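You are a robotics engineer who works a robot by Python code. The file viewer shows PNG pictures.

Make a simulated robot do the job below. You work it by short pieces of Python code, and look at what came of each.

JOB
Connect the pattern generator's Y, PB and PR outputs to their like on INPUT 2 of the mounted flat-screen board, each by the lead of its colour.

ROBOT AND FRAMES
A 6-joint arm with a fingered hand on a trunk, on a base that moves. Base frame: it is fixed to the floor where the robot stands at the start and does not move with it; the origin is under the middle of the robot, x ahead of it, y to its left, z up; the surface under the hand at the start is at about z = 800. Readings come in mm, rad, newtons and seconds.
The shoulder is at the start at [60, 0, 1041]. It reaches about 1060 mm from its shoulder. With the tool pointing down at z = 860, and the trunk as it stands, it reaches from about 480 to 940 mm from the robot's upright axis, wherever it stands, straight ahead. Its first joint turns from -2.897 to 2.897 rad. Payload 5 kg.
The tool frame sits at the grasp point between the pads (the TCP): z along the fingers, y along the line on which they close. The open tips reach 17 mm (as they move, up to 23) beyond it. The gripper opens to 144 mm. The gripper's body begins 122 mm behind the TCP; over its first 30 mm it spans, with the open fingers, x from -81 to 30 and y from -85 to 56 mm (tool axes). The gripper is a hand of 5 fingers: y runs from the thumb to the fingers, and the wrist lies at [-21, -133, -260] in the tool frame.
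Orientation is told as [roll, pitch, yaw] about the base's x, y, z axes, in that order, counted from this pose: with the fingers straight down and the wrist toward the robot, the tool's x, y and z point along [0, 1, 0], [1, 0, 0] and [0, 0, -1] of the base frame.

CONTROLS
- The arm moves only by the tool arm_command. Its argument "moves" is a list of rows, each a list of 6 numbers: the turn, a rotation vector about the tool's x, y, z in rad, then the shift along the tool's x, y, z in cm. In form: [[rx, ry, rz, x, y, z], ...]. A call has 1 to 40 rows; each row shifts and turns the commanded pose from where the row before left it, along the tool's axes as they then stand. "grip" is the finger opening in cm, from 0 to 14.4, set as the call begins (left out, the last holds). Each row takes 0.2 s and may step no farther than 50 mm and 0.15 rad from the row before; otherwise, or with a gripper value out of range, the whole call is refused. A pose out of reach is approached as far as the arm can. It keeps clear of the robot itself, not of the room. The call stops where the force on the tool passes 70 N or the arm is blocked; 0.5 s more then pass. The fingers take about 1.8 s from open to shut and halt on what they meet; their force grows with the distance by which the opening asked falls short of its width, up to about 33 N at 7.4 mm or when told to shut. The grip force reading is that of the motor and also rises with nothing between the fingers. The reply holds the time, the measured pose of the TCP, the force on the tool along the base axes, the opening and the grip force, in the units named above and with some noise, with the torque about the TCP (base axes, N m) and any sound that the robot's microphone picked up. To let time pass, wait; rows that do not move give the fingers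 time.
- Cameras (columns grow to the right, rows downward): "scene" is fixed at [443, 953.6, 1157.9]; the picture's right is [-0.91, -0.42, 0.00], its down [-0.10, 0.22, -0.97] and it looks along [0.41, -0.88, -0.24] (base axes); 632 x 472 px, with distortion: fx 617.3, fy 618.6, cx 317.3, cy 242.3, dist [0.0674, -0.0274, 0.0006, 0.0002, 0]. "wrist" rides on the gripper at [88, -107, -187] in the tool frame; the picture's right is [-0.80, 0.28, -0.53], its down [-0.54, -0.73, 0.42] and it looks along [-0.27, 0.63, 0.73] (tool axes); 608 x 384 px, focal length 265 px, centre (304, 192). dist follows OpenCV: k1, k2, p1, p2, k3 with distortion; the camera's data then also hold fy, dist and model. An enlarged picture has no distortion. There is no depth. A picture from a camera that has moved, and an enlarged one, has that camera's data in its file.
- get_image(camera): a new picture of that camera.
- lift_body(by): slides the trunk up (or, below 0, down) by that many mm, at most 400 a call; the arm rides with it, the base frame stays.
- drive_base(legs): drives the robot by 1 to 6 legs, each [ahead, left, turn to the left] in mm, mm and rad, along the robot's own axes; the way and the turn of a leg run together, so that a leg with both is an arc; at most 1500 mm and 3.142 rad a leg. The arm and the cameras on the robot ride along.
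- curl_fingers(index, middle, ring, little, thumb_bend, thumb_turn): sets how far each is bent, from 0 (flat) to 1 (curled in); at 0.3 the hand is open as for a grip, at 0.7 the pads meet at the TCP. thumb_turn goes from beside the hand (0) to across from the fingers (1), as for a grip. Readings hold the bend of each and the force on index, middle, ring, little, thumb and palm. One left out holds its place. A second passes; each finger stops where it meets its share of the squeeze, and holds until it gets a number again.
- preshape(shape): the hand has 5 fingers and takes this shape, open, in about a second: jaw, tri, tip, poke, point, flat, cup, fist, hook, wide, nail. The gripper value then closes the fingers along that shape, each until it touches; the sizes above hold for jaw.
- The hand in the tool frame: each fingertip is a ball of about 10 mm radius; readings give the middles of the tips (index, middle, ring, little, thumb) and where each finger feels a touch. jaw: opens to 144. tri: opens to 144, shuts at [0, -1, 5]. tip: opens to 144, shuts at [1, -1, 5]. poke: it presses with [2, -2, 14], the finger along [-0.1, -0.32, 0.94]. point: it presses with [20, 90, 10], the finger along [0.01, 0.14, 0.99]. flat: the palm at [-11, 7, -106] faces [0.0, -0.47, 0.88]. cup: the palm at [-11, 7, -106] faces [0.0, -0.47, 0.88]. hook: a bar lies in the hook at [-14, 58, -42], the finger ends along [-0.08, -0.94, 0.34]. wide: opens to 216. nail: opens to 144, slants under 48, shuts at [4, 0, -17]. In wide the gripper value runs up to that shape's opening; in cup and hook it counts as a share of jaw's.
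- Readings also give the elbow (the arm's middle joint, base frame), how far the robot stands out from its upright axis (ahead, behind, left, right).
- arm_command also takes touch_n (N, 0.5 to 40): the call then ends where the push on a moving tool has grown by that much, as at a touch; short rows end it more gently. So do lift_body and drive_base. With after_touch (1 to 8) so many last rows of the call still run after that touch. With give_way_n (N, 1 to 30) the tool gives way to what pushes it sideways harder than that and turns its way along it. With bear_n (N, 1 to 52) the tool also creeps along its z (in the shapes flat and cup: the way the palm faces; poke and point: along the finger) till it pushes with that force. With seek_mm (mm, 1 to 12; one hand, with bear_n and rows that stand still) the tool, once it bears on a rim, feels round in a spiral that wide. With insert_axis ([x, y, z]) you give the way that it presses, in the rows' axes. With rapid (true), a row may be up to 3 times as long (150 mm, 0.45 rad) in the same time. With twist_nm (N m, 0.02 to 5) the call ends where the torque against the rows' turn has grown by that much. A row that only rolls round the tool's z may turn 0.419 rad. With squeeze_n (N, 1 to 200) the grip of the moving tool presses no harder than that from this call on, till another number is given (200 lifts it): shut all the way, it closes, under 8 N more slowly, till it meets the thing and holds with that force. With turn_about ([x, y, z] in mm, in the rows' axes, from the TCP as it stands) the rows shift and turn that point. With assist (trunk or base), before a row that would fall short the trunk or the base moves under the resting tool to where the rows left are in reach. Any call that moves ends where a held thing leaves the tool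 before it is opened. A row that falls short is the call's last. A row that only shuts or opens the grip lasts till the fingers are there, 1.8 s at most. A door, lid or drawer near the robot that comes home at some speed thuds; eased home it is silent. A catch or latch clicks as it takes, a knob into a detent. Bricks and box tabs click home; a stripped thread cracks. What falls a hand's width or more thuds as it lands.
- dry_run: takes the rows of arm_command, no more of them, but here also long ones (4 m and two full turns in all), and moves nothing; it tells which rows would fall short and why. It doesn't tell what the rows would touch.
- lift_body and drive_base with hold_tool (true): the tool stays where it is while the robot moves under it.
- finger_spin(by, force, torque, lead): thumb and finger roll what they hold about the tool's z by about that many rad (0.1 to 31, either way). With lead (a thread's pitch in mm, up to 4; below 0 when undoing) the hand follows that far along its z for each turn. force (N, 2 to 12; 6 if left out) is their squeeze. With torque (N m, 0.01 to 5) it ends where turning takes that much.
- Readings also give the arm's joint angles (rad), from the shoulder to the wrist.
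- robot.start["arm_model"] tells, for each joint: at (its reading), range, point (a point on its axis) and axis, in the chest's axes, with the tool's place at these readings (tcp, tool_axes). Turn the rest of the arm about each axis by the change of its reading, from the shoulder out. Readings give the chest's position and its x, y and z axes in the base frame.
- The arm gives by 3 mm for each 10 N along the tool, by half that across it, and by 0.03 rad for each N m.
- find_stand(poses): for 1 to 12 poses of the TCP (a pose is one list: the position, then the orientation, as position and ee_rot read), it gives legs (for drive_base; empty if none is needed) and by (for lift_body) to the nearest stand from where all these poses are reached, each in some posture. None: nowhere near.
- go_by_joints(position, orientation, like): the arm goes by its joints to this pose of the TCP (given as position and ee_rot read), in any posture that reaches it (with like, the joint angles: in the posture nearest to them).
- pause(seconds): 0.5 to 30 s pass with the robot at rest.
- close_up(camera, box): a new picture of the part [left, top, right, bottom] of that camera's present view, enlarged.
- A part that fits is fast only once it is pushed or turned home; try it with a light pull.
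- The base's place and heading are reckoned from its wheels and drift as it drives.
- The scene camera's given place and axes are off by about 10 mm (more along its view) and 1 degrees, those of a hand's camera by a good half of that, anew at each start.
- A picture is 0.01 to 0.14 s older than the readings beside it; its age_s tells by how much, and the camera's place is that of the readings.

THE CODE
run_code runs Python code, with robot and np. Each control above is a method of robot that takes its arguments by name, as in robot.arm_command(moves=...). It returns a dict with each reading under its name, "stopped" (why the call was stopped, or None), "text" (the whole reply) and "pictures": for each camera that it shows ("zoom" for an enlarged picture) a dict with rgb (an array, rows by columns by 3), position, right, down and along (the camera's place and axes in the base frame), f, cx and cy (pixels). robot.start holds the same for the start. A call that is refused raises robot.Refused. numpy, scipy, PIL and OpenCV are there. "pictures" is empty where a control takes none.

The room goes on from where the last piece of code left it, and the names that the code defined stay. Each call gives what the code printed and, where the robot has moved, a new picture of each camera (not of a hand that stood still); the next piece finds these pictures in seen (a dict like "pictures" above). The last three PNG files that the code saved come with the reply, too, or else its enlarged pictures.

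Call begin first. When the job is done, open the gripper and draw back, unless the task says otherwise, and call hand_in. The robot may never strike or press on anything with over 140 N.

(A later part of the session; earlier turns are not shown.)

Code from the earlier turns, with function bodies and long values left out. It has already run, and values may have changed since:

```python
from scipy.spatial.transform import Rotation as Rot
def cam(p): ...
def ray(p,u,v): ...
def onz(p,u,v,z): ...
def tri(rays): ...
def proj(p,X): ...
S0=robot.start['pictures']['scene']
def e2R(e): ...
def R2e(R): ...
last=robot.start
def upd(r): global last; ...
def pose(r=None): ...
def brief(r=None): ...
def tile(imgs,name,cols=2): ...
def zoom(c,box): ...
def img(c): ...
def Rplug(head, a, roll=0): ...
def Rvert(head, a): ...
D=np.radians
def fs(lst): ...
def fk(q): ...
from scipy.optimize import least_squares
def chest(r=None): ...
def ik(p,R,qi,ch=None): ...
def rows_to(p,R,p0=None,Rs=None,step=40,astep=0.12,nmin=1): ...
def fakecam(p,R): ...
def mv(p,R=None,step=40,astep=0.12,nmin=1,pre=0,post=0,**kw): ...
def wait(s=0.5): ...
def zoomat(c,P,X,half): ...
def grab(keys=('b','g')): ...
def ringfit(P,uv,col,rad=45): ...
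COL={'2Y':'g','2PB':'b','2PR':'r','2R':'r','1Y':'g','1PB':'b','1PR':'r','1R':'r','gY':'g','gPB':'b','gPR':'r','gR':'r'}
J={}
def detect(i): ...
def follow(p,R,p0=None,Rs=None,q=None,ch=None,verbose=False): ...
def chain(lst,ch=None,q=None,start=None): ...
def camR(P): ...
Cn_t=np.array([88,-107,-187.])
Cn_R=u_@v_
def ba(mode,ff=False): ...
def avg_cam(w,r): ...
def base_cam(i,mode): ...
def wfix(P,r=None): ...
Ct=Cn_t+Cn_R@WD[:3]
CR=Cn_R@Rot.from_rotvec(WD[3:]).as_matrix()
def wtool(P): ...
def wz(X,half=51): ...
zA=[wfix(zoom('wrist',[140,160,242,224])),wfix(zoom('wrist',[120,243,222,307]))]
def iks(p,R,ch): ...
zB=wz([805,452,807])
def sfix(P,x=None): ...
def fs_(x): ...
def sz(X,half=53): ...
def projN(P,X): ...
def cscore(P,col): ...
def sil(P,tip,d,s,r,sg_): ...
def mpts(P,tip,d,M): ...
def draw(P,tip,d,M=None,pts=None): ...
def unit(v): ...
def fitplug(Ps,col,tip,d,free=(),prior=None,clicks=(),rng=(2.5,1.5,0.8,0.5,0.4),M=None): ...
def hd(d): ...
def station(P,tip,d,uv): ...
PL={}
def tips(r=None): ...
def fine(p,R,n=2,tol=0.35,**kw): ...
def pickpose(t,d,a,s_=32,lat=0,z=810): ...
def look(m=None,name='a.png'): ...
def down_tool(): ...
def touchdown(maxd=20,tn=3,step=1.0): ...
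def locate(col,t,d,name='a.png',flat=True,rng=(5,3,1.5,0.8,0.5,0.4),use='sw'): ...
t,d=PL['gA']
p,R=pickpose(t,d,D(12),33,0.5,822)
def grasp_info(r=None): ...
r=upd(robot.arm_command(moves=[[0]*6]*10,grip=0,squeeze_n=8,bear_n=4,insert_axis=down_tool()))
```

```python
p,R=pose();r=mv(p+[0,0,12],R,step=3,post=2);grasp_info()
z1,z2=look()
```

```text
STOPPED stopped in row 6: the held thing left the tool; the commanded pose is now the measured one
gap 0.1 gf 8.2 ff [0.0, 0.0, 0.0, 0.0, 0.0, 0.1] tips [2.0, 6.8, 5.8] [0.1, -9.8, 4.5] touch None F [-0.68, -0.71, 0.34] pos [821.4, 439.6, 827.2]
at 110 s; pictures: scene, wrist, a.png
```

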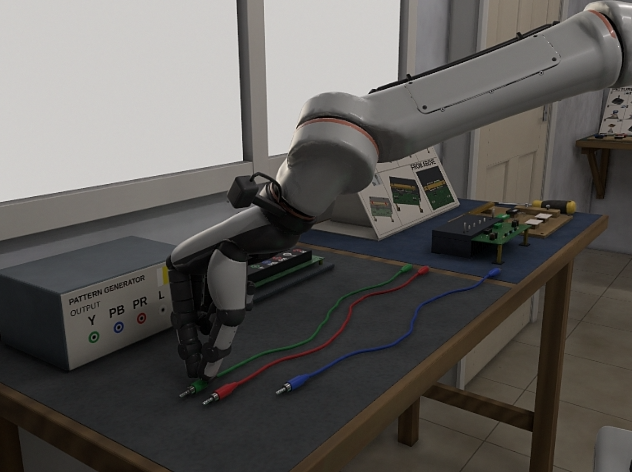

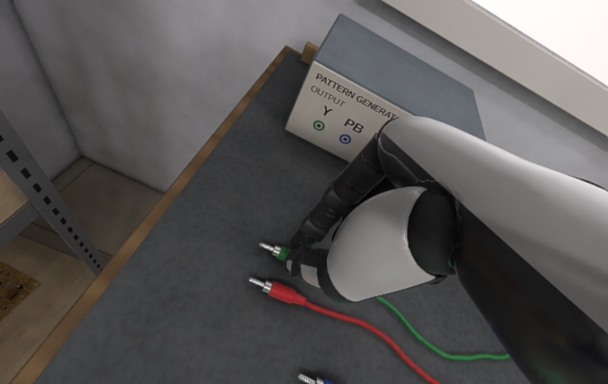

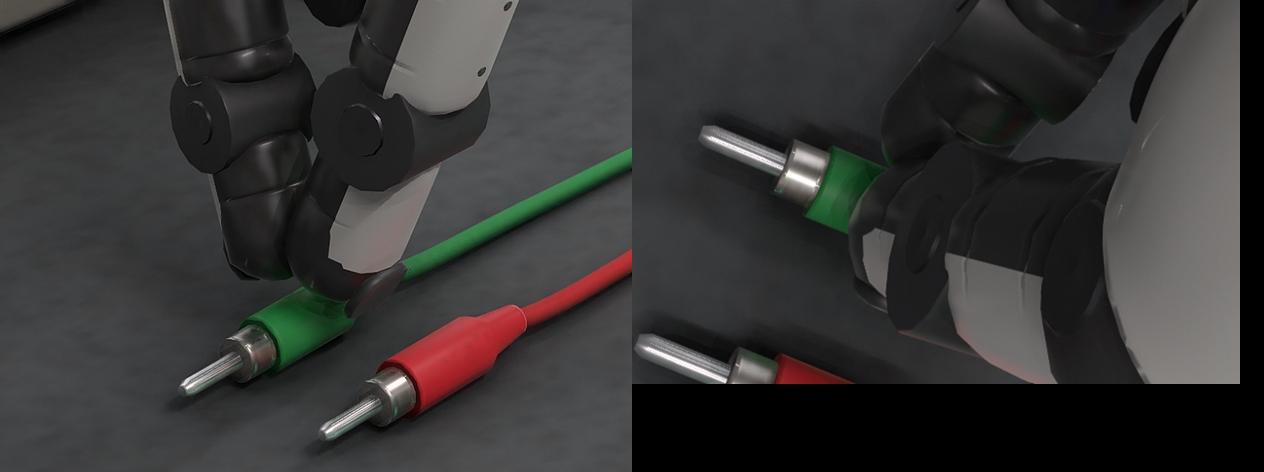

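```python
upd(robot.arm_command(moves=[[0]*6],grip=1.8))
p,R=pose();r=mv(np.array([821.3,440.0,819.3]),R,step=2,touch_n=4);brief()
upd(robot.arm_command(moves=[[0]*6],grip=1.1));grasp_info()
p,R=pose();r=mv(p+[60,-14,0.5],R,step=4,touch_n=6);brief()
upd(robot.arm_command(moves=[[0]*6],grip=1.8))
p,R=pose();mv(p+[0,0,45],R,step=10)
upd(robot.preshape(shape='nail'));upd(robot.arm_command(moves=[[0]*6],grip=2.2));grasp_info()
```

```text
t 111.7 stop None pos [822.2, 439.7, 819.9] rot [0.207, -0.003, -0.209] F [0.5, 0.2, -0.4] T [0.0, 0.0, -0.01] gap 16.9 gf 0.0 ff [0.0, 0.0, 0.1, 0.1, 0.0, 0.1]
gap 14.9 gf 7.5 ff [0.4, 0.0, 0.0, 0.0, 0.1, 0.0] tips [2.0, 10.8, 4.2] [1.3, -10.5, 1.5] touch None F [-0.01, -0.1, -0.4] pos [822.2, 439.7, 820.2]
STOPPED stopped in row 3: the held thing left the tool; the commanded pose is now the measured one
t 114.2 stop stopped in row 3: the held thing left the tool; the commanded pose is now the measured one pos [826.8, 437.3, 820.2] rot [0.209, -0.003, -0.211] F [-0.9, -0.2, -0.4] T [-0.01, 0.0, 0.01] gap 11.9 gf 0.1 ff [0.0, 0.0, 0.0, 0.0, 0.0, 0.1]
gap 22.2 gf 0.1 ff [0.0, 0.0, 0.0, 0.0, 0.0, 0.0] tips [4.0, 20.8, -15.0] [2.9, -22.1, -18.2] touch None F [-0.06, -0.01, 0.12] pos [827.5, 438.8, 864.4]
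at 120 s; pictures: scene, wrist
```

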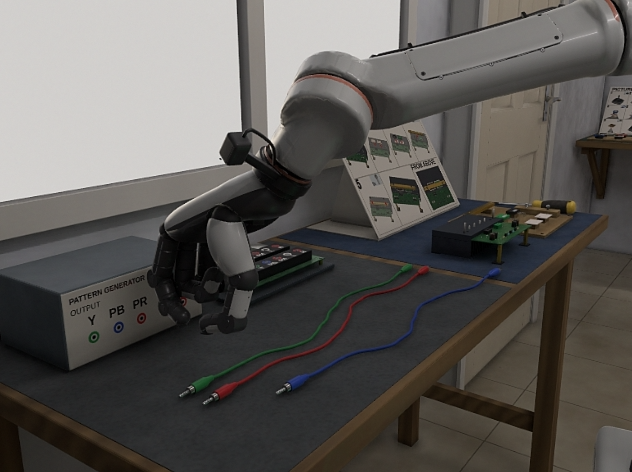

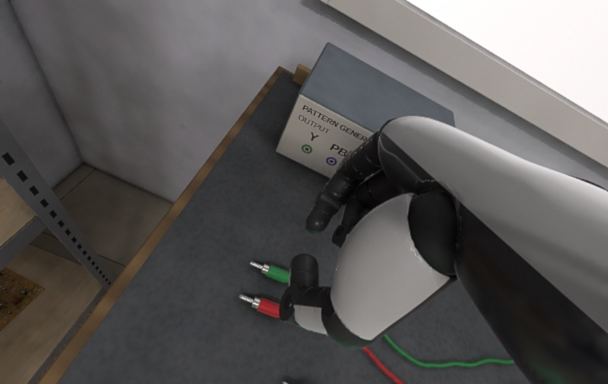

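```python
upd(robot.preshape(shape='tip'));upd(robot.arm_command(moves=[[0]*6],grip=1.9,squeeze_n=200));wait(0.5);grasp_info()
t,d=locate('g',*PL['gA']);PL['gA']=(t,d)
p,R=pickpose(t,d,D(5),31,2,822)
fine(p,R,step=10);brief()
r=touchdown(12,3,1.0);brief();print(r.get('touch'))
p,R=pose();mv(p+[0,0,0.8],R)
p,R=pose();r=mv(p+[62,-14,0],R,step=3,touch_n=8);brief()
p,R=pose();mv(p+[-2,0,45],R,step=10)
```

```text
gap 17.4 gf 0.0 ff [0.1, 0.0, 0.1, 0.0, 0.0, 0.0] tips [1.0, 20.1, 6.3] [0.8, -21.0, 4.2] touch None F [-0.16, 0.04, 0.1] pos [827.5, 438.8, 864.4]
g [829.08 474.15 805.48] [81.66  1.16] [44, 30]
t 126.8 stop None pos [825.7, 441.2, 826.7] rot [0.09, -0.001, -0.147] F [-0.1, -0.8, -0.2] T [-0.01, -0.01, 0.0] gap 17.4 gf 0.1 ff [0.0, 0.0, 0.1, 0.0, 0.1, 0.1]
t 130.1 stop stopped in row 12: the force on the tool changed by as much as was asked; the commanded pose now lies on the row's line, as far along as the tool got pos [825.7, 442.1, 817.1] rot [0.09, -0.001, -0.147] F [0.3, 0.0, 0.8] T [0.04, 0.01, 0.03] gap 19.0 gf 0.1 ff [0.5, 0.1, 0.0, 0.0, 0.1, 0.0]
[[5.2, 21.2, 17.8], None, None, None, None]
t 135.7 stop None pos [888.6, 427.9, 816.9] rot [0.09, 0.001, -0.147] F [0.2, 1.3, 1.5] T [0.02, -0.05, 0.0] gap 16.7 gf 0.1 ff [1.0, 0.0, 0.0, 0.0, 0.7, 0.0]
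at 137 s; pictures: scene, wrist, a.png
```

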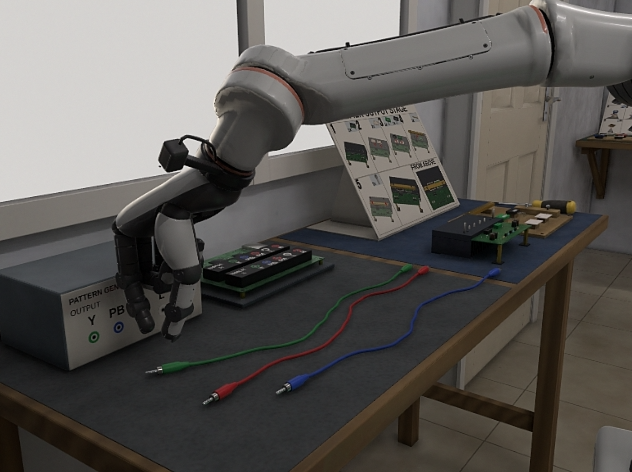

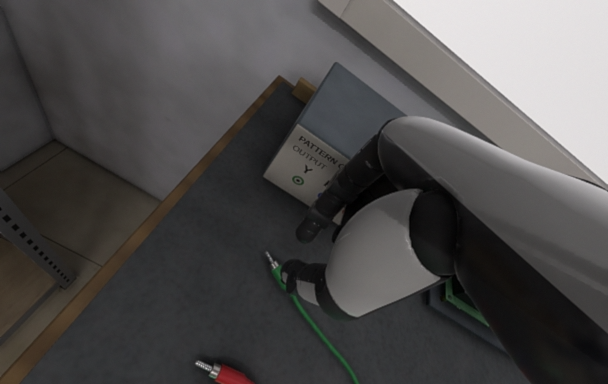

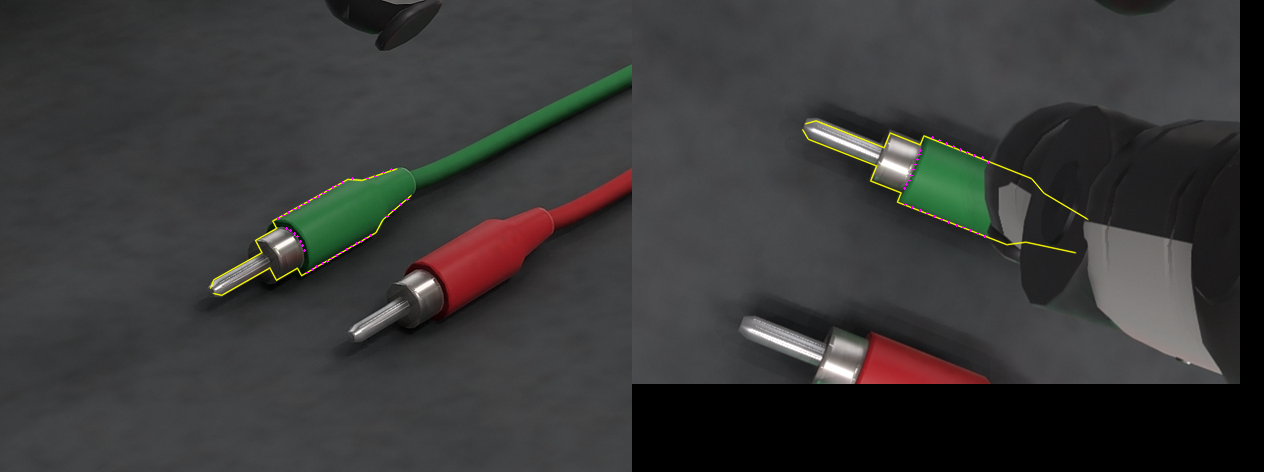

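```python
def init_scene(tp,bk):
    S=sfix(S0);A_,B_=onz(S,*tp,805.9),onz(S,*bk,805.9);return A_,unit(A_-B_)
upd(robot.preshape(shape='nail'));upd(robot.arm_command(moves=[[0]*6],grip=2.2))
t,d=init_scene((145,372.5),(187,364));print(t,hd(d))
p,R=pose();mv(p+[-10,-35,25],R);wait(0.5)
t,d=locate('g',t,d);PL['gA']=(t,d)
```

```text
[899.54 445.53 805.9 ] [49.13  0.  ]
g [898.6  446.6  805.66] [50.15  0.07] [45, 41]
at 142 s; pictures: scene, wrist, a.png
```

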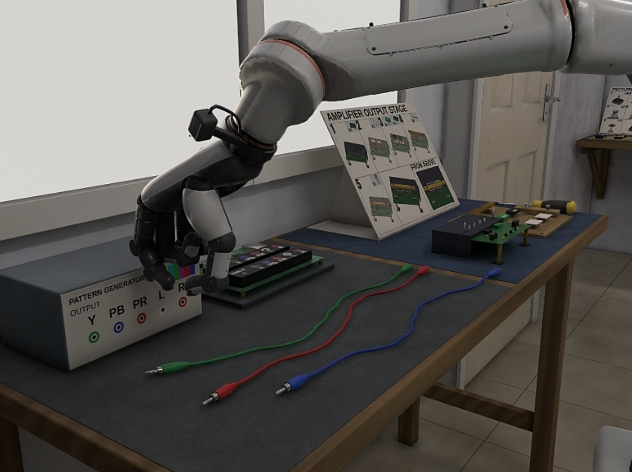

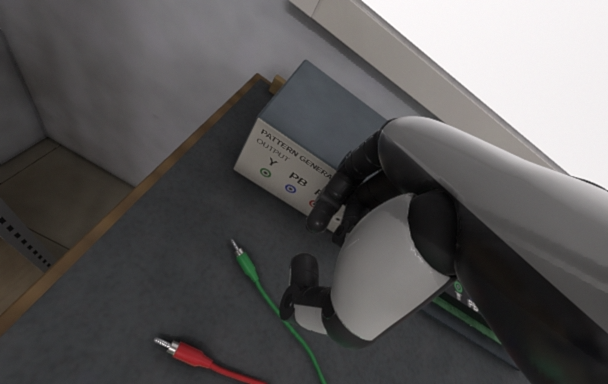

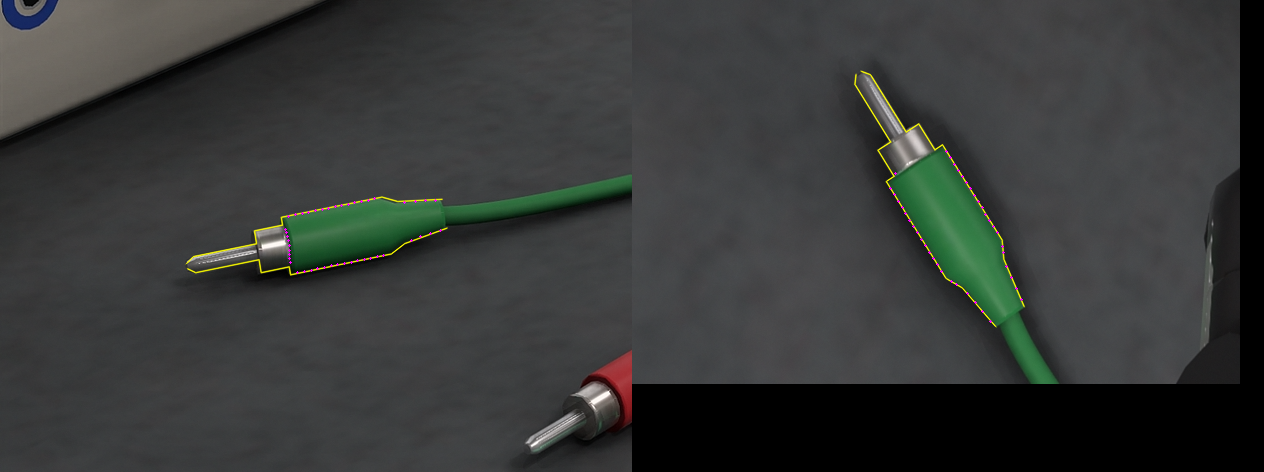

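```python
MID=np.array([3.5,-0.6,-16.6])
t,d=PL['gA'];p,R=pickpose(t,d,D(12),33,0,826)
print(p);chain([(p+[0,0,40],R),(p+[0,0,-14],R)])
mv(p+[0,0,45],R);r=mv(p,R,step=6,touch_n=5);fine(p,R);brief();print(p,*tips())
r=touchdown(20,3,1.0);brief();print(*tips(),r.get('touch'))
z1,z2=look()
```

```text
[877.93 420.9  809.04]
[877.93 420.9  849.04] [-0.59  0.26  0.    1.54 -1.    1.23  1.26] {'marg': 1.0, 'm6': 1.02, 'err': 0.0, 'dq': 0.08}
[877.93 420.9  795.04] [-0.59  0.29  0.    1.63 -1.01  1.12  1.39] {'marg': 0.94, 'm6': 1.12, 'err': 0.0, 'dq': 0.04}
t 147.8 stop None pos [877.2, 422.1, 810.7] rot [0.208, 0.0, -0.695] F [-0.7, -1.0, -0.3] T [0.01, -0.03, 0.0] gap 21.4 gf 0.0 ff [0.1, 0.1, 0.1, 0.0, 0.1, 0.0]
[877.93 420.9  809.04] [893.71 408.48 827.59] [858.69 435.82 829.02]
t 152.2 stop stopped in row 20: the force on the tool changed by as much as was asked; the commanded pose now lies on the row's line, as far along as the tool got pos [877.5, 421.5, 794.1] rot [0.208, 0.0, -0.695] F [-0.5, -0.9, 0.5] T [-0.02, 0.03, -0.01] gap 21.6 gf 0.1 ff [0.0, 0.1, 0.0, 0.1, 0.8, 0.0]
[894.01 407.88 810.99] [859.91 434.92 812.19] [None, None, None, None, [-2.0, -14.0, -6.5]]
at 152 s; pictures: scene, wrist, a.png
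```

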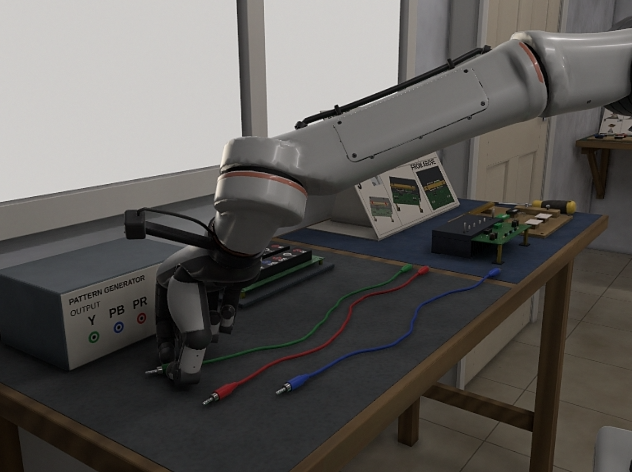

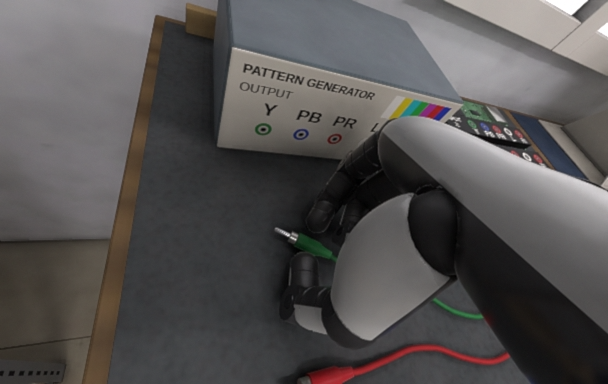

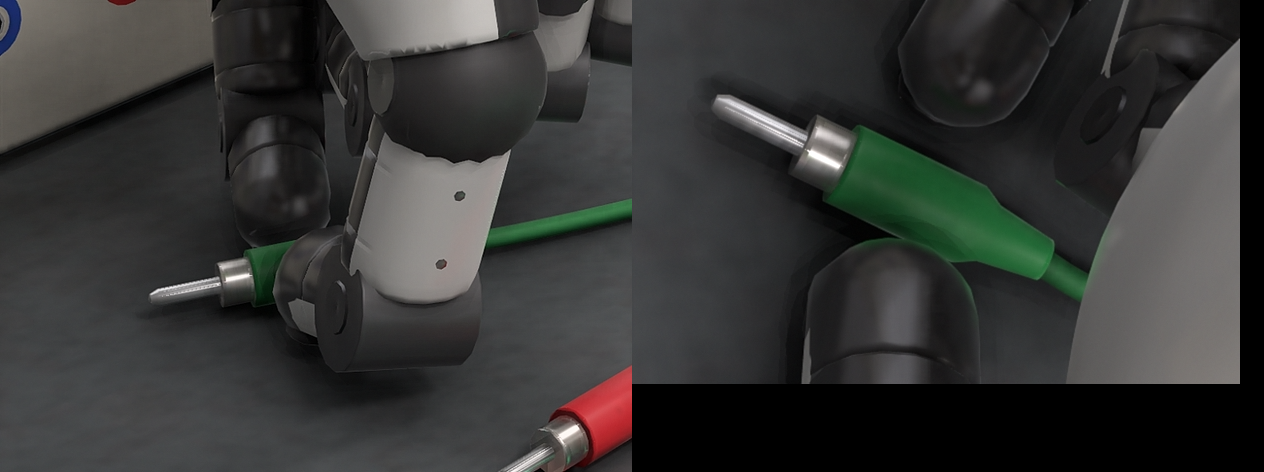

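```python
r=upd(robot.arm_command(moves=[[0]*6]*10,grip=0,squeeze_n=6,bear_n=3,insert_axis=down_tool()));grasp_info()
z1,z2=look()
p,R=pose();r=mv(p+[0,0,15],R,step=4,post=2);grasp_info()
z3_,z4=look();tile([z1['rgb'],z2['rgb'],z3_['rgb'],z4['rgb']],'a.png')
```

```text
gap 6.1 gf 6.2 ff [4.1, 0.1, 0.0, 0.0, 6.3, 0.0] tips [4.5, 11.1, -15.9] [2.8, -15.1, -19.3] touch [[4.8, 3.7, -13.1], None, None, None, [2.8, -5.6, -13.4]] F [-0.26, 0.22, 2.76] pos [876.8, 421.6, 793.9]
gap 5.2 gf 5.6 ff [3.5, 0.0, 0.1, 0.0, 3.6, 0.0] tips [4.5, 11.1, -15.9] [3.2, -14.4, -17.4] touch [[3.7, 3.3, -13.6], None, None, None, [2.5, -5.9, -15.9]] F [-0.41, -0.15, 0.43] pos [878.6, 421.7, 807.0]
at 156 s; pictures: scene, wrist, a.png
```

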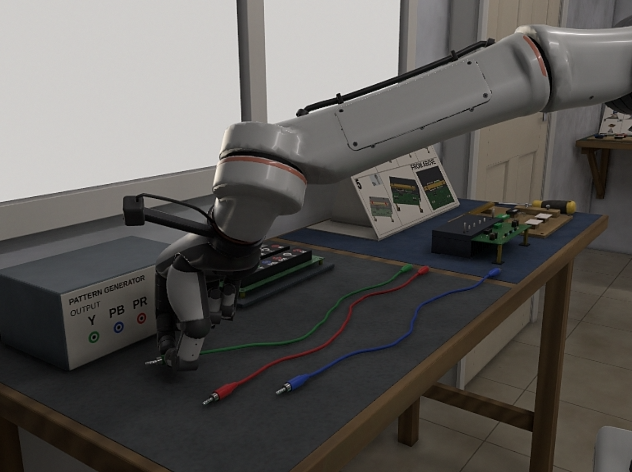

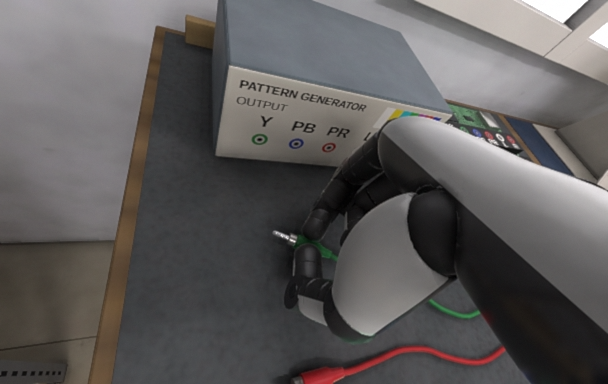

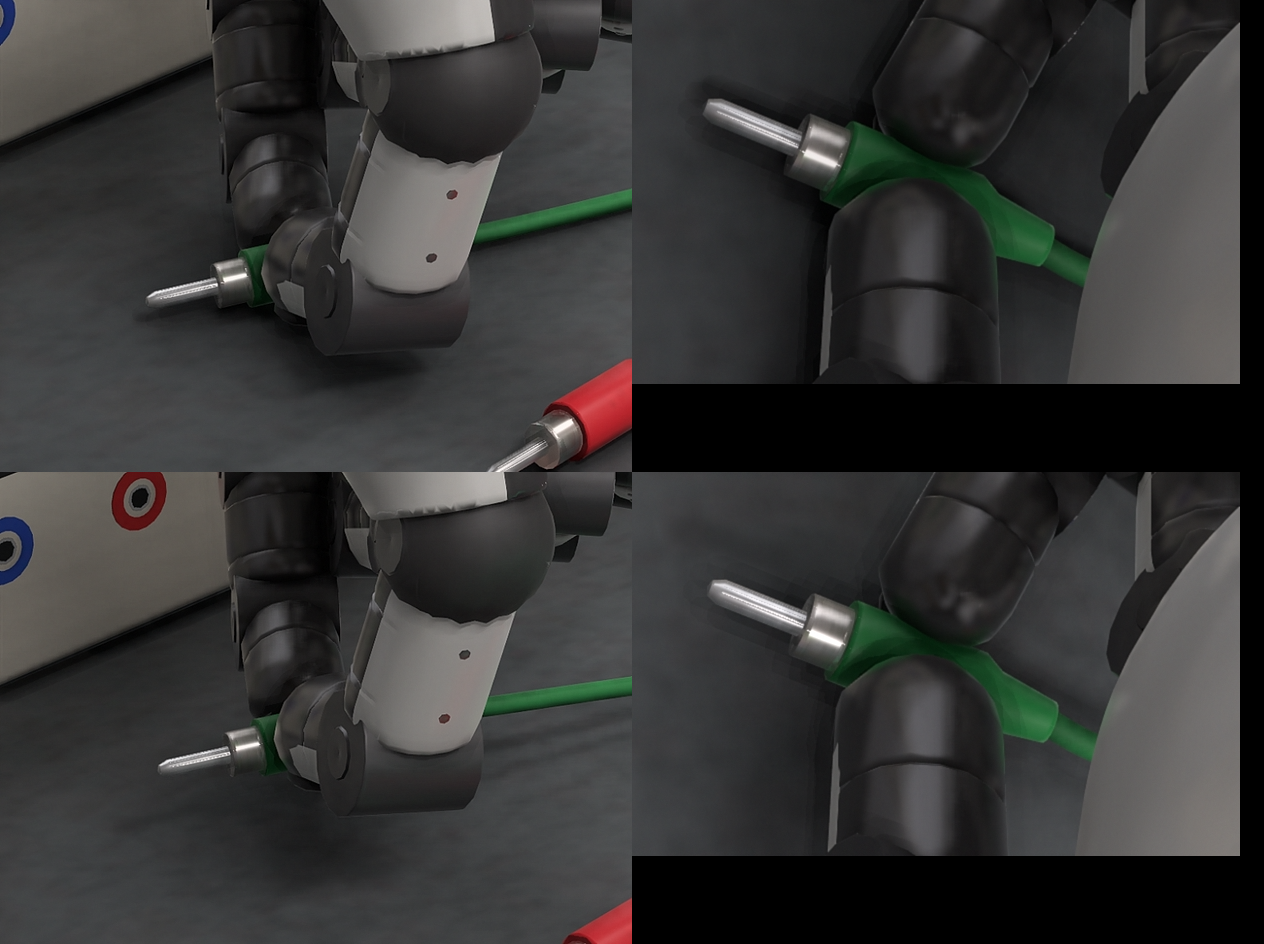

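```python
def tpose():
    # best estimate of the tool pose, consistent with wfix
    w=wfix(img('wrist'));R=camR(w)@CR.T;return w['position']-R@Ct,R
def inhand(col,tt,dt,name='a.png',clicks=None,rng=(3,2,1.2,0.7,0.5,0.4),Ps=None,use='sw',pri=None,quiet=False):
    p,R=tpose();t=p+R@tt;d=R@dt
    if Ps is None:
        Ps=[]
        if 's' in use: Ps.append(sz(t-d*22))
        if 'w' in use: Ps.append(wz(t-d*22))
    cl=[(Ps[i],s_,np.array(uv,float)) for i,s_,uv in (clicks or [])]
    t0,d0=t.copy(),d.copy()
    pr=(lambda t_,dd:np.r_[((t_-dd*33)-(t0-d0*33))/pri[0],(dd-d0)/pri[1]]) if pri else None
    t,d,M,ims,n=fitplug(Ps,col,t,d,rng=rng,clicks=cl,prior=pr)
    tt,dt=R.T@(t-p),R.T@d
    if not quiet: print('world',t,hd(d),'tool',tt,dt.round(3),'a',np.degrees(np.arctan2(dt[2],dt[0])).round(1),n)
    if name: tile(ims,name)
    return tt,dt,Ps
dt=np.array([np.cos(D(12)),0,np.sin(D(12))]);tt=np.array([3.3,-1.3,-12])+33*dt
tt,dt,Ps=inhand('g',tt,dt,name='a.png')
for sq in [12,20]:
    r=upd(robot.arm_command(moves=[[0]*6]*5,grip=0,squeeze_n=sq));grasp_info()
tt2,dt2,Ps=inhand('g',tt,dt,name='b.png')
```

```text
world [897.17 447.55 817.93] [53.62 -0.76] tool [33.66 -1.6  -3.88] [ 0.97 -0.06  0.22] a 12.7 [15, 23]
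gap 2.5 gf 5.7 ff [4.2, 0.0, 0.0, 0.0, 4.2, 0.0] tips [4.9, 9.6, -15.9] [3.3, -14.1, -18.3] touch [[4.6, 3.5, -13.3], None, None, None, [4.1, -5.6, -14.0]] F [0.15, 0.27, -0.19] pos [878.5, 421.7, 807.1]
gap 1.7 gf 8.8 ff [7.7, 0.0, 0.0, 0.0, 7.5, 0.0] tips [4.9, 9.6, -15.9] [3.3, -14.1, -18.3] touch [[4.0, 3.7, -12.5], None, None, None, [3.2, -5.5, -11.8]] F [0.1, -0.16, 0.06] pos [878.5, 421.6, 807.1]
world [896.67 448.5  818.43] [55.06  3.21] tool [34.5  -2.67 -4.66] [ 0.98 -0.09  0.15] a 8.6 [10, 23]
at 158 s; pictures: scene, wrist, a.png, b.png
```

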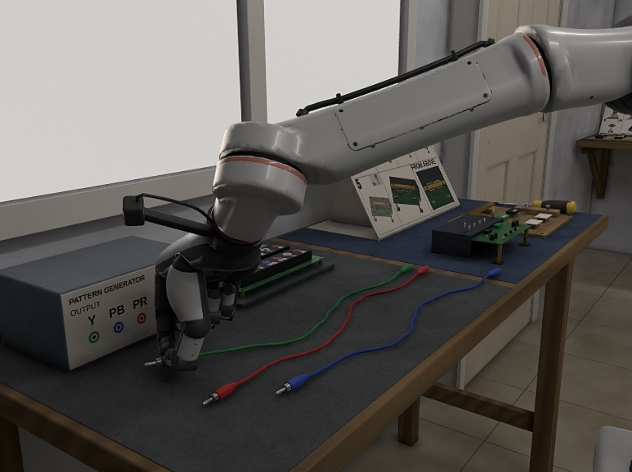

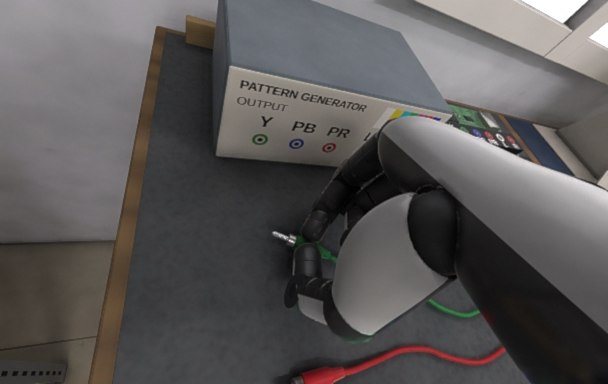

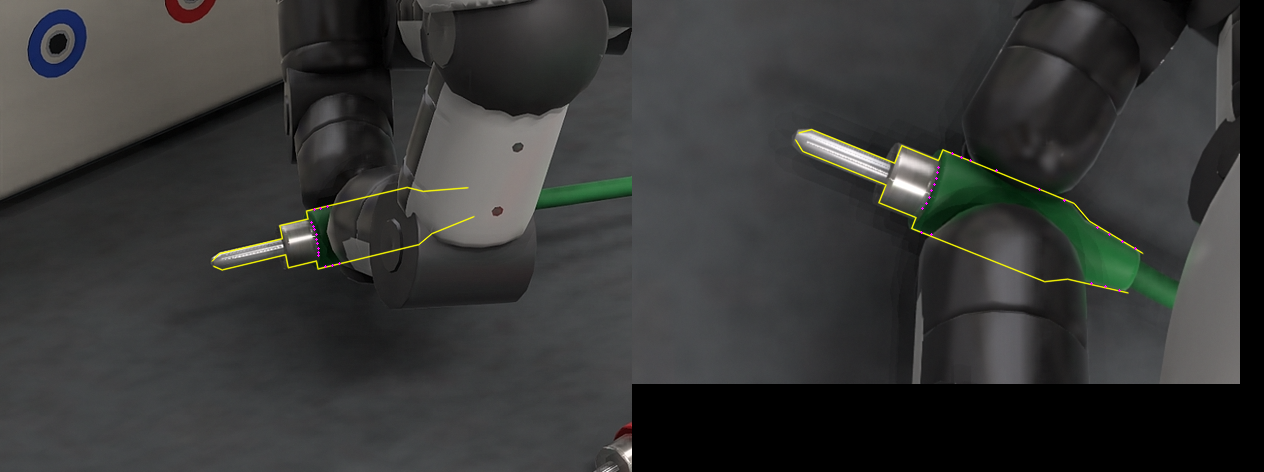

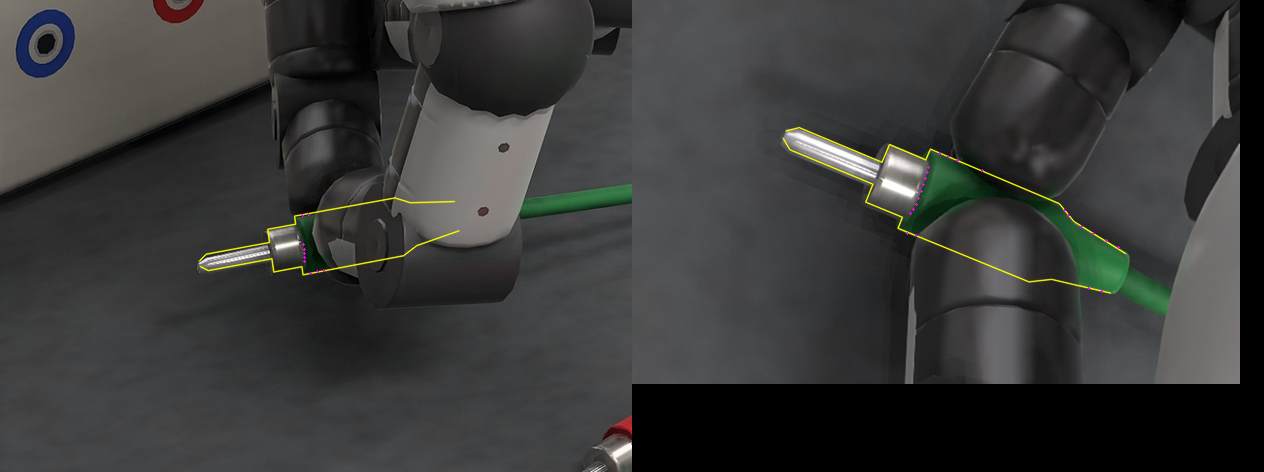

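```python
tt,dt=tt2,dt2
HG=D(-10.87);NG=np.array([np.cos(HG),np.sin(HG),0]);LG=np.array([-np.sin(HG),np.cos(HG),0]);UP=np.array([0,0,1.])
def align(Rn,dt,dw):
    v=Rn@dt;ax=np.cross(v,dw);s_=np.linalg.norm(ax)
    return Rn if s_<1e-9 else Rot.from_rotvec(ax/s_*np.arctan2(s_,v@dw)).as_matrix()@Rn
def genpose(X,back,roll,tt,dt):
    R=align(Rplug(HG,np.arctan2(dt[2],dt[0]),D(roll)),dt,NG);return X-NG*back-R@tt,R
for roll in [0,-8,-15,15]:
    print(roll);p1,R1=genpose(J['gY'],60,roll,tt,dt);p2,_=genpose(J['gY'],-14,roll,tt,dt)
    chain([(pose()[0]+[0,0,15],pose()[1]),(p1,R1),(p2,R1)])
    print(robot.dry_run(moves=rows_to(p2,R1))['text'][:300])
```

```text
0
[878.5 421.6 822.1] [-0.59  0.28  0.    1.58 -1.    1.18  1.32] {'marg': 0.99, 'm6': 1.18, 'err': 0.0, 'dq': 0.04}
[889.01 456.18 823.57] [-0.66  1.03  0.    0.37 -2.14  3.14  0.77] {'marg': -0.28, 'm6': 1.23, 'err': 11.1, 'dq': 0.44}
[961.69 442.23 823.57] [-0.6   1.13  0.    0.21 -2.62  3.59  0.24] {'marg': -0.73, 'm6': 3.14, 'err': 38.3, 'dq': 0.21}
would fall short: row 8, 9, 10 (row 8: the arm is stretched; short by 5.0 mm and 0.052 rad; no clear posture reaches the last pose from here; it does with the base 71.0 mm ahead and 71.0 to the left and the trunk moved by 150.0; it does with the tool turned by [0.262, -0.454, 0.052] rad about the ba
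-8
[878.5 421.6 822.1] [-0.59  0.28  0.    1.58 -1.    1.18  1.32] {'marg': 0.99, 'm6': 1.18, 'err': 0.0, 'dq': 0.04}
[888.76 454.85 823.63] [-0.69  1.03  0.    0.42 -2.25  3.14  0.75] {'marg': -0.28, 'm6': 1.23, 'err': 23.3, 'dq': 0.32}
[961.43 440.89 823.63] [-0.63  1.16  0.    0.21 -2.68  3.52  0.27] {'marg': -0.66, 'm6': 3.14, 'err': 48.3, 'dq': 0.24}
would fall short: row 8, 9, 10 (row 8: the arm is stretched; short by 8.0 mm and 0.087 rad; no clear posture reaches the last pose from here; it does with the base 200.0 mm ahead and 0.0 to the left; it does with the tool turned by [0.262, -0.436, 0.105] rad about the base axes; with assist the robo
-15
[878.5 421.6 822.1] [-0.59  0.28  0.    1.58 -1.    1.18  1.32] {'marg': 0.99, 'm6': 1.18, 'err': 0.0, 'dq': 0.04}
[888.53 453.69 823.84] [-0.72  1.03  0.    0.47 -2.35  3.14  0.74] {'marg': -0.28, 'm6': 1.24, 'err': 33.7, 'dq': 0.4}
[961.21 439.74 823.84] [-0.66  1.18  0.    0.21  4.15 -3.45  7.18] {'marg': -4.18, 'm6': 3.14, 'err': 56.3, 'dq': 6.28}
would fall short: row 8, 9, 10 (row 8: joint 3 at its end (1 is at the shoulder); short by 11.0 mm and 0.122 rad; no clear posture reaches the last pose from here; it does with the base 141.0 mm ahead and 141.0 to the left; with assist the robot looks for a place from which the rows are in reach)
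fi
15
[878.5 421.6 822.1] [-0.59  0.28  0.    1.58 -1.    1.18  1.32] {'marg': 0.99, 'm6': 1.18, 'err': 0.0, 'dq': 0.04}
[889.49 458.66 823.96] [-0.59  0.82  0.    0.67 -1.24  2.38  1.53] {'marg': 0.48, 'm6': 1.22, 'err': 0.0, 'dq': 0.07}
[962.16 444.71 823.96] [-0.52  1.09  0.    0.21 -1.42  2.57  1.26] {'marg': 0.09, 'm6': 2.5, 'err': 17.5, 'dq': 0.3}
would fall short: row 9, 10 (row 9: the arm is stretched; short by 4.0 mm and 0.035 rad; the last pose is in reach with the trunk moved by 100.0 mm; with assist the robot looks for a place from which the rows are in reach)
fingertips at the last pose, as now bent (base frame): [[960.0, 432.0, 836.0]
at 158 s; pictures: scene, wrist
```

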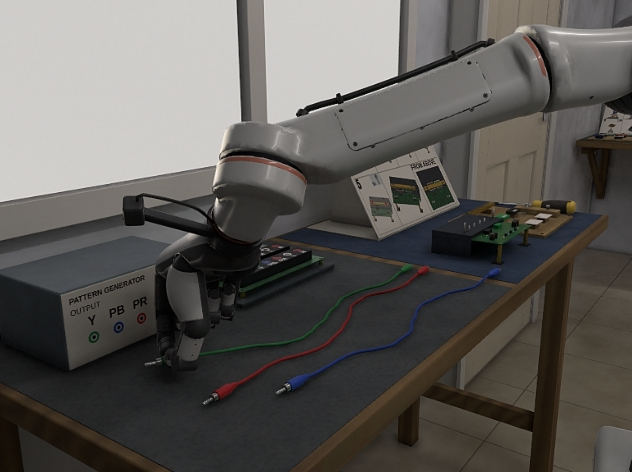

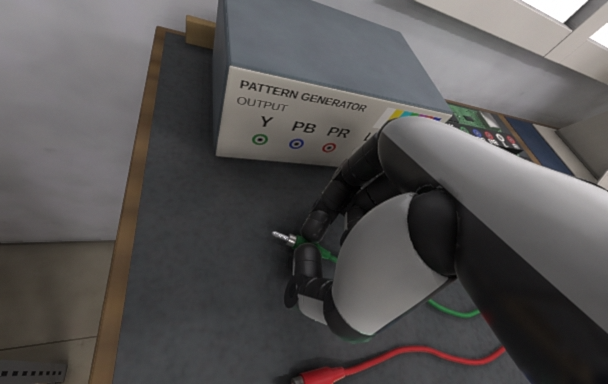

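```python
def fullcam(z): Q=cam(z);Q.update(f=264.7,cx=304,cy=192);return Q
ra=ray(fullcam(zA[0]),62,60);rb=ray(fullcam(zB),70,195)
fl=lambda r:(r[0]*[1,1,0],unit(r[1]*[1,1,0]))
X,_=tri([fl(ra),fl(rb),]);print('post',X)
print('table left edge',onz(fullcam(zA[0]),5,158,800),onz(fullcam(zA[0]),270,78,800))
for bx,by,dz in [(255,350,-220),(255,350,-100),(255,350,0),(265,400,-100)]:
    ch=(np.array([bx,by,1041+dz]),np.eye(3));print(bx,by,dz)
    print('  now',*[q[[0,1,3,4,5,6]] for q in iks(*pose(),ch)[:1]])
    for roll in [-12,18]:
        p2,R1=genpose(J['gY'],-14,roll,tt,dt);print('  ',roll,*[q[[0,1,3,4,5,6]] for q in iks(p2,R1,ch)[:1]],p2+R1@[-21,-133,-260])
    print('   pickA',*[q[[0,1,3,4,5,6]] for q in iks([728,395,795],Rplug(D(74),D(12)),ch)[:1]])
```

```text
post [915.86 776.31   0.  ]
table left edge [722.36 587.13 800.  ] [1100.85  514.45  800.  ]
255 350 -220
  now [-0.24 -0.02  1.98 -0.84  0.84  1.16]
   -12 [-0.42  0.81  0.84 -1.73  2.46  1.25] [ 949.58  633.36 1043.49]
   18 [-0.25  0.55  1.1  -0.96  1.92  1.55] [ 925.07  505.74 1108.16]
   pickA [-0.04 -0.49  2.42 -0.22  0.63  0.27]
255 350 -100
  now [-0.24  0.13  2.13 -1.07  0.59  1.59]
   -12 [-0.42  0.87  1.04 -1.47  2.13  1.65] [ 949.58  633.36 1043.49]
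   18 [-0.25  0.6   1.32 -0.82  1.58  1.8 ] [ 925.07  505.74 1108.16]
   pickA [-0.04 -0.3   2.6  -0.23  0.19  0.51]
255 350 0
  now [-0.24  0.33  2.18 -1.51  0.47  2.14]
   -12 [-0.42  0.98  1.08 -1.36  1.95  1.86] [ 949.58  633.36 1043.49]
   18 [-0.25  0.7   1.41 -0.76  1.35  1.95] [ 925.07  505.74 1108.16]
   pickA [-0.04  0.02  2.66 -3.06  0.24 -2.97]
265 400 -100
  now [-0.12  0.08  2.19 -1.03  0.5   1.51]
   -12 [-0.36  0.77  1.2  -1.42  2.    1.73] [ 949.58  633.36 1043.49]
   18 [-0.18  0.54  1.42 -0.8   1.51  1.77] [ 925.07  505.74 1108.16]
   pickA [ 0.16 -0.32  2.62  0.43  0.22 -0.31]
at 158 s; pictures: none, as the robot has not moved
```

```python
G_R=np.eye(3);G_t=np.zeros(3)
def pose(r=None):
    r=r or last
    return G_R@np.array(r['position'],float)+G_t,G_R@e2R(r['ee_rot'])
def chest(r=None):
    r=r or last
    return G_R@np.array(r['chest position'])+G_t,G_R@np.array(r['chest axes']).T
def avg_cam(w,r):
    c1,R1=G_R@np.array(w['position'])+G_t,G_R@camR(w);p,R=pose(r);c2,R2=p+R@Cn_t,R@Cn_R
    return (c1+c2)/2,Rot.from_matrix([R1,R2]).mean().as_matrix()
p,R=pose();mv(p+[0,0,8],R,step=5)
r=upd(robot.drive_base(legs=[[40,215,0]],hold_tool=True));brief();print(r['robot x, y, heading'],r['joint angles'])
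r=upd(robot.lift_body(by=80,hold_tool=True));brief();print(r['chest position'],r['joint angles']);grasp_info()
```

```text
t 163.9 stop None pos [878.3, 417.6, 816.0] rot [0.209, -0.001, -0.696] F [0.1, 0.5, -0.1] T [-0.04, 0.01, -0.03] gap 1.3 gf 8.6 ff [7.7, 0.0, 0.0, 0.0, 7.8, 0.0]
[258.9, 363.4, -0.002] [-0.202, -0.058, 0.0, 1.995, -0.806, 0.836, 1.1]
t 165.8 stop None pos [878.4, 417.2, 815.5] rot [0.209, 0.0, -0.698] F [0.4, 0.5, -0.6] T [-0.03, 0.0, 0.02] gap 1.3 gf 8.6 ff [7.6, 0.0, 0.1, 0.1, 7.8, 0.0]
[259.7, 364.8, 900.2] [-0.202, 0.026, 0.0, 2.11, -0.923, 0.651, 1.36]
gap 1.3 gf 8.6 ff [7.6, 0.0, 0.1, 0.1, 7.8, 0.0] tips [5.7, 9.7, -15.0] [4.0, -14.0, -17.5] touch [[3.6, 3.4, -13.3], None, None, None, [3.7, -6.5, -11.8]] F [0.4, 0.5, -0.6] pos [878.4, 417.2, 815.5]
at 166 s; pictures: scene, wrist
```

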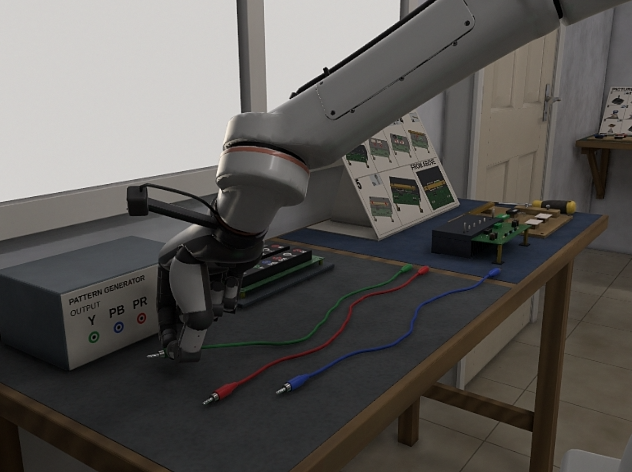

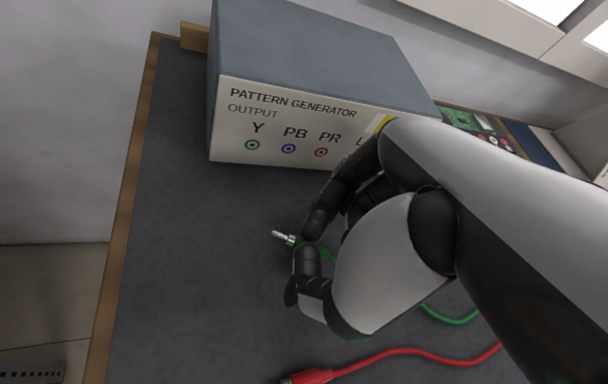

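```python
REG=[]
def rings(z,nms,big=1.0):
    out=[]
    for n in nms:
        uv=proj(z,J[n]);rad=z['f']*13/((J[n]-z['position'])@z['along'])
        f=ringfit(z,uv,COL[n],rad=max(rad*big,20))
        if f: out.append((n,np.array(f[:2])))
    return out
def regview(X,nms,half=70,big=1.3):
    z=wz(X,half);o=rings(z,nms,big);raw=dict(cam(z))
    raw['position']=G_R.T@(z['position']-G_t)
    for k in ('right','down','along'): raw[k]=G_R.T@z[k]
    for n,uv in o: REG.append((raw,n,uv))
    print('seen',[(n,((uv-proj(z,J[n]))/z['f']*((J[n]-z['position'])@z['along'])).round(1)) for n,uv in o]);return z
def regsolve():
    global G_R,G_t
    c0=np.mean([J[n] for _,n,_ in REG],0)
    def mk(x):
        Rz=Rot.from_rotvec([0,0,x[3]]).as_matrix();return Rz,c0-Rz@c0+x[:3]
    def f(x):
        Rz,t_=mk(x);o=[]
        for P,n,uv in REG:
            X=Rz.T@(J[n]-t_);o+=list((proj(P,X)-uv)/P['f']*((X-P['position'])@P['along'])/0.4)
        return np.r_[o,x[:2]/15,x[2]/0.5,x[3]/0.015]
    s=least_squares(f,np.zeros(4));G_R,G_t=mk(s.x);print('G',s.x[:3],np.degrees(s.x[3]).round(2),'rms',(np.sqrt(np.mean(s.fun[:-4]**2))*0.4).round(2))
GN=['gY','gPB','gPR','gR'];BN=['2Y','2PB','2PR','2R','1Y','1PB','1PR','1R']
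wait(0.5);z=regview(J['gPB'],GN);regsolve()
p1,R1=genpose(J['gY']+[0,0,10],75,-10,tt,dt);chain([(p1,R1)])
r=mv(p1,R1,step=15,astep=0.08);wait(0.5);grasp_info()
z=regview(J['gPB'],GN,90);regsolve()
tt,dt,Ps=inhand('g',tt,dt,name='b.png')
```

```text
seen [('gY', array([-0.8, -1.3])), ('gPB', array([-0.8, -1.4])), ('gPR', array([-1. , -1.4]))]
G [-1.77 -0.33 -0.  ] -0.01 rms 0.06
[873.96 457.34 833.68] [-0.48  0.55  0.    1.42 -1.38  2.07  1.77] {'marg': 0.47, 'm6': 0.71, 'err': 0.0, 'dq': 0.06}
gap 1.6 gf 9.2 ff [7.8, 0.0, 0.0, 0.0, 7.7, 0.0] tips [5.6, 10.2, -14.8] [5.6, -13.5, -18.1] touch [[4.4, 3.0, -12.0], None, None, None, [3.4, -5.5, -10.6]] F [-0.14, 0.11, -0.24] pos [875.1, 459.0, 831.4]
seen [('gY', array([1.6, 0.6]))]
G [-0.91 -0.8  -0.6 ] -0.58 rms 0.28
world [910.27 455.6  845.82] [-16.45  -0.09] tool [37.64 -3.23 -9.25] [0.99 0.   0.17] a 9.7 [1, 17]
at 170 s; pictures: scene, wrist, b.png
```

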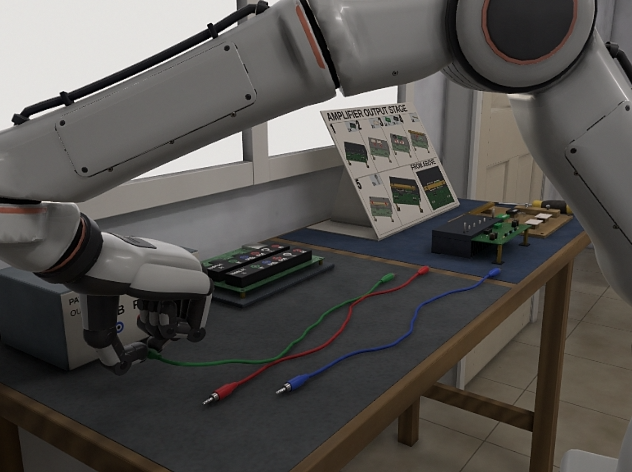

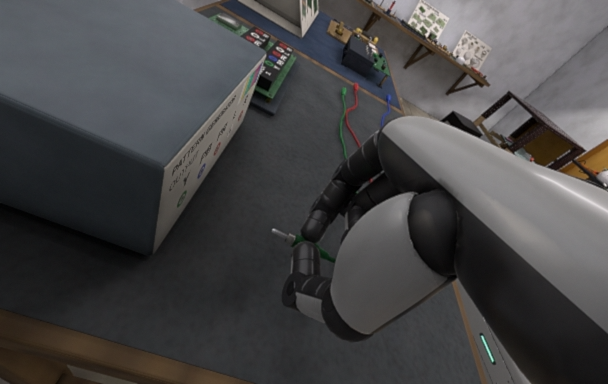

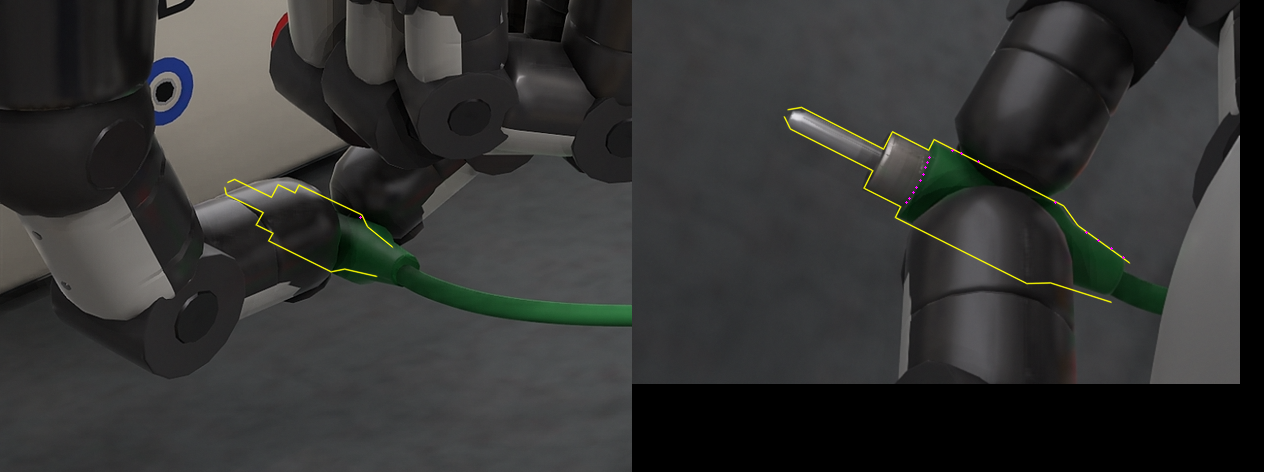

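```python
tt=np.array([34.8,-0.5,-4.7]);dt=unit([0.985,-0.01,0.15])
p1,R1=genpose(J['gY']+[0,0,5],45,-21,tt,dt);p2,_=genpose(J['gY'],-14,-21,tt,dt);chain([(p1,R1),(p2,R1)])
r=mv(p1,R1,step=10,astep=0.06);wait(0.5);grasp_info();brief()
p,R=tpose();z1=sz(p+R@tt-NG*10);z2=wz(p+R@tt-NG*10);tile([z1['rgb'],z2['rgb']],'a.png')
```

```text
[902.83 449.53 829.17] [-0.51  0.68  0.    1.31 -1.61  2.2   1.62] {'marg': 0.66, 'm6': 2.09, 'err': 0.0, 'dq': 0.05}
[960.77 438.41 824.17] [-0.45  0.84  0.    1.06 -1.68  2.24  1.48] {'marg': 0.62, 'm6': 2.21, 'err': 0.0, 'dq': 0.09}
gap 1.4 gf 9.3 ff [8.1, 0.1, 0.0, 0.0, 7.9, 0.0] tips [5.6, 10.2, -14.8] [4.1, -14.5, -17.3] touch [[2.3, 3.4, -11.6], None, None, None, [4.0, -5.1, -11.1]] F [0.09, 0.25, -0.03] pos [903.1, 449.6, 832.6]
t 172.2 stop None pos [903.1, 449.6, 832.6] rot [0.151, -0.368, -1.771] F [0.1, 0.5, -0.1] T [0.06, 0.0, 0.04] gap 1.4 gf 9.3 ff [8.1, 0.1, 0.0, 0.0, 7.9, 0.0]
at 172 s; pictures: scene, wrist, a.png
```

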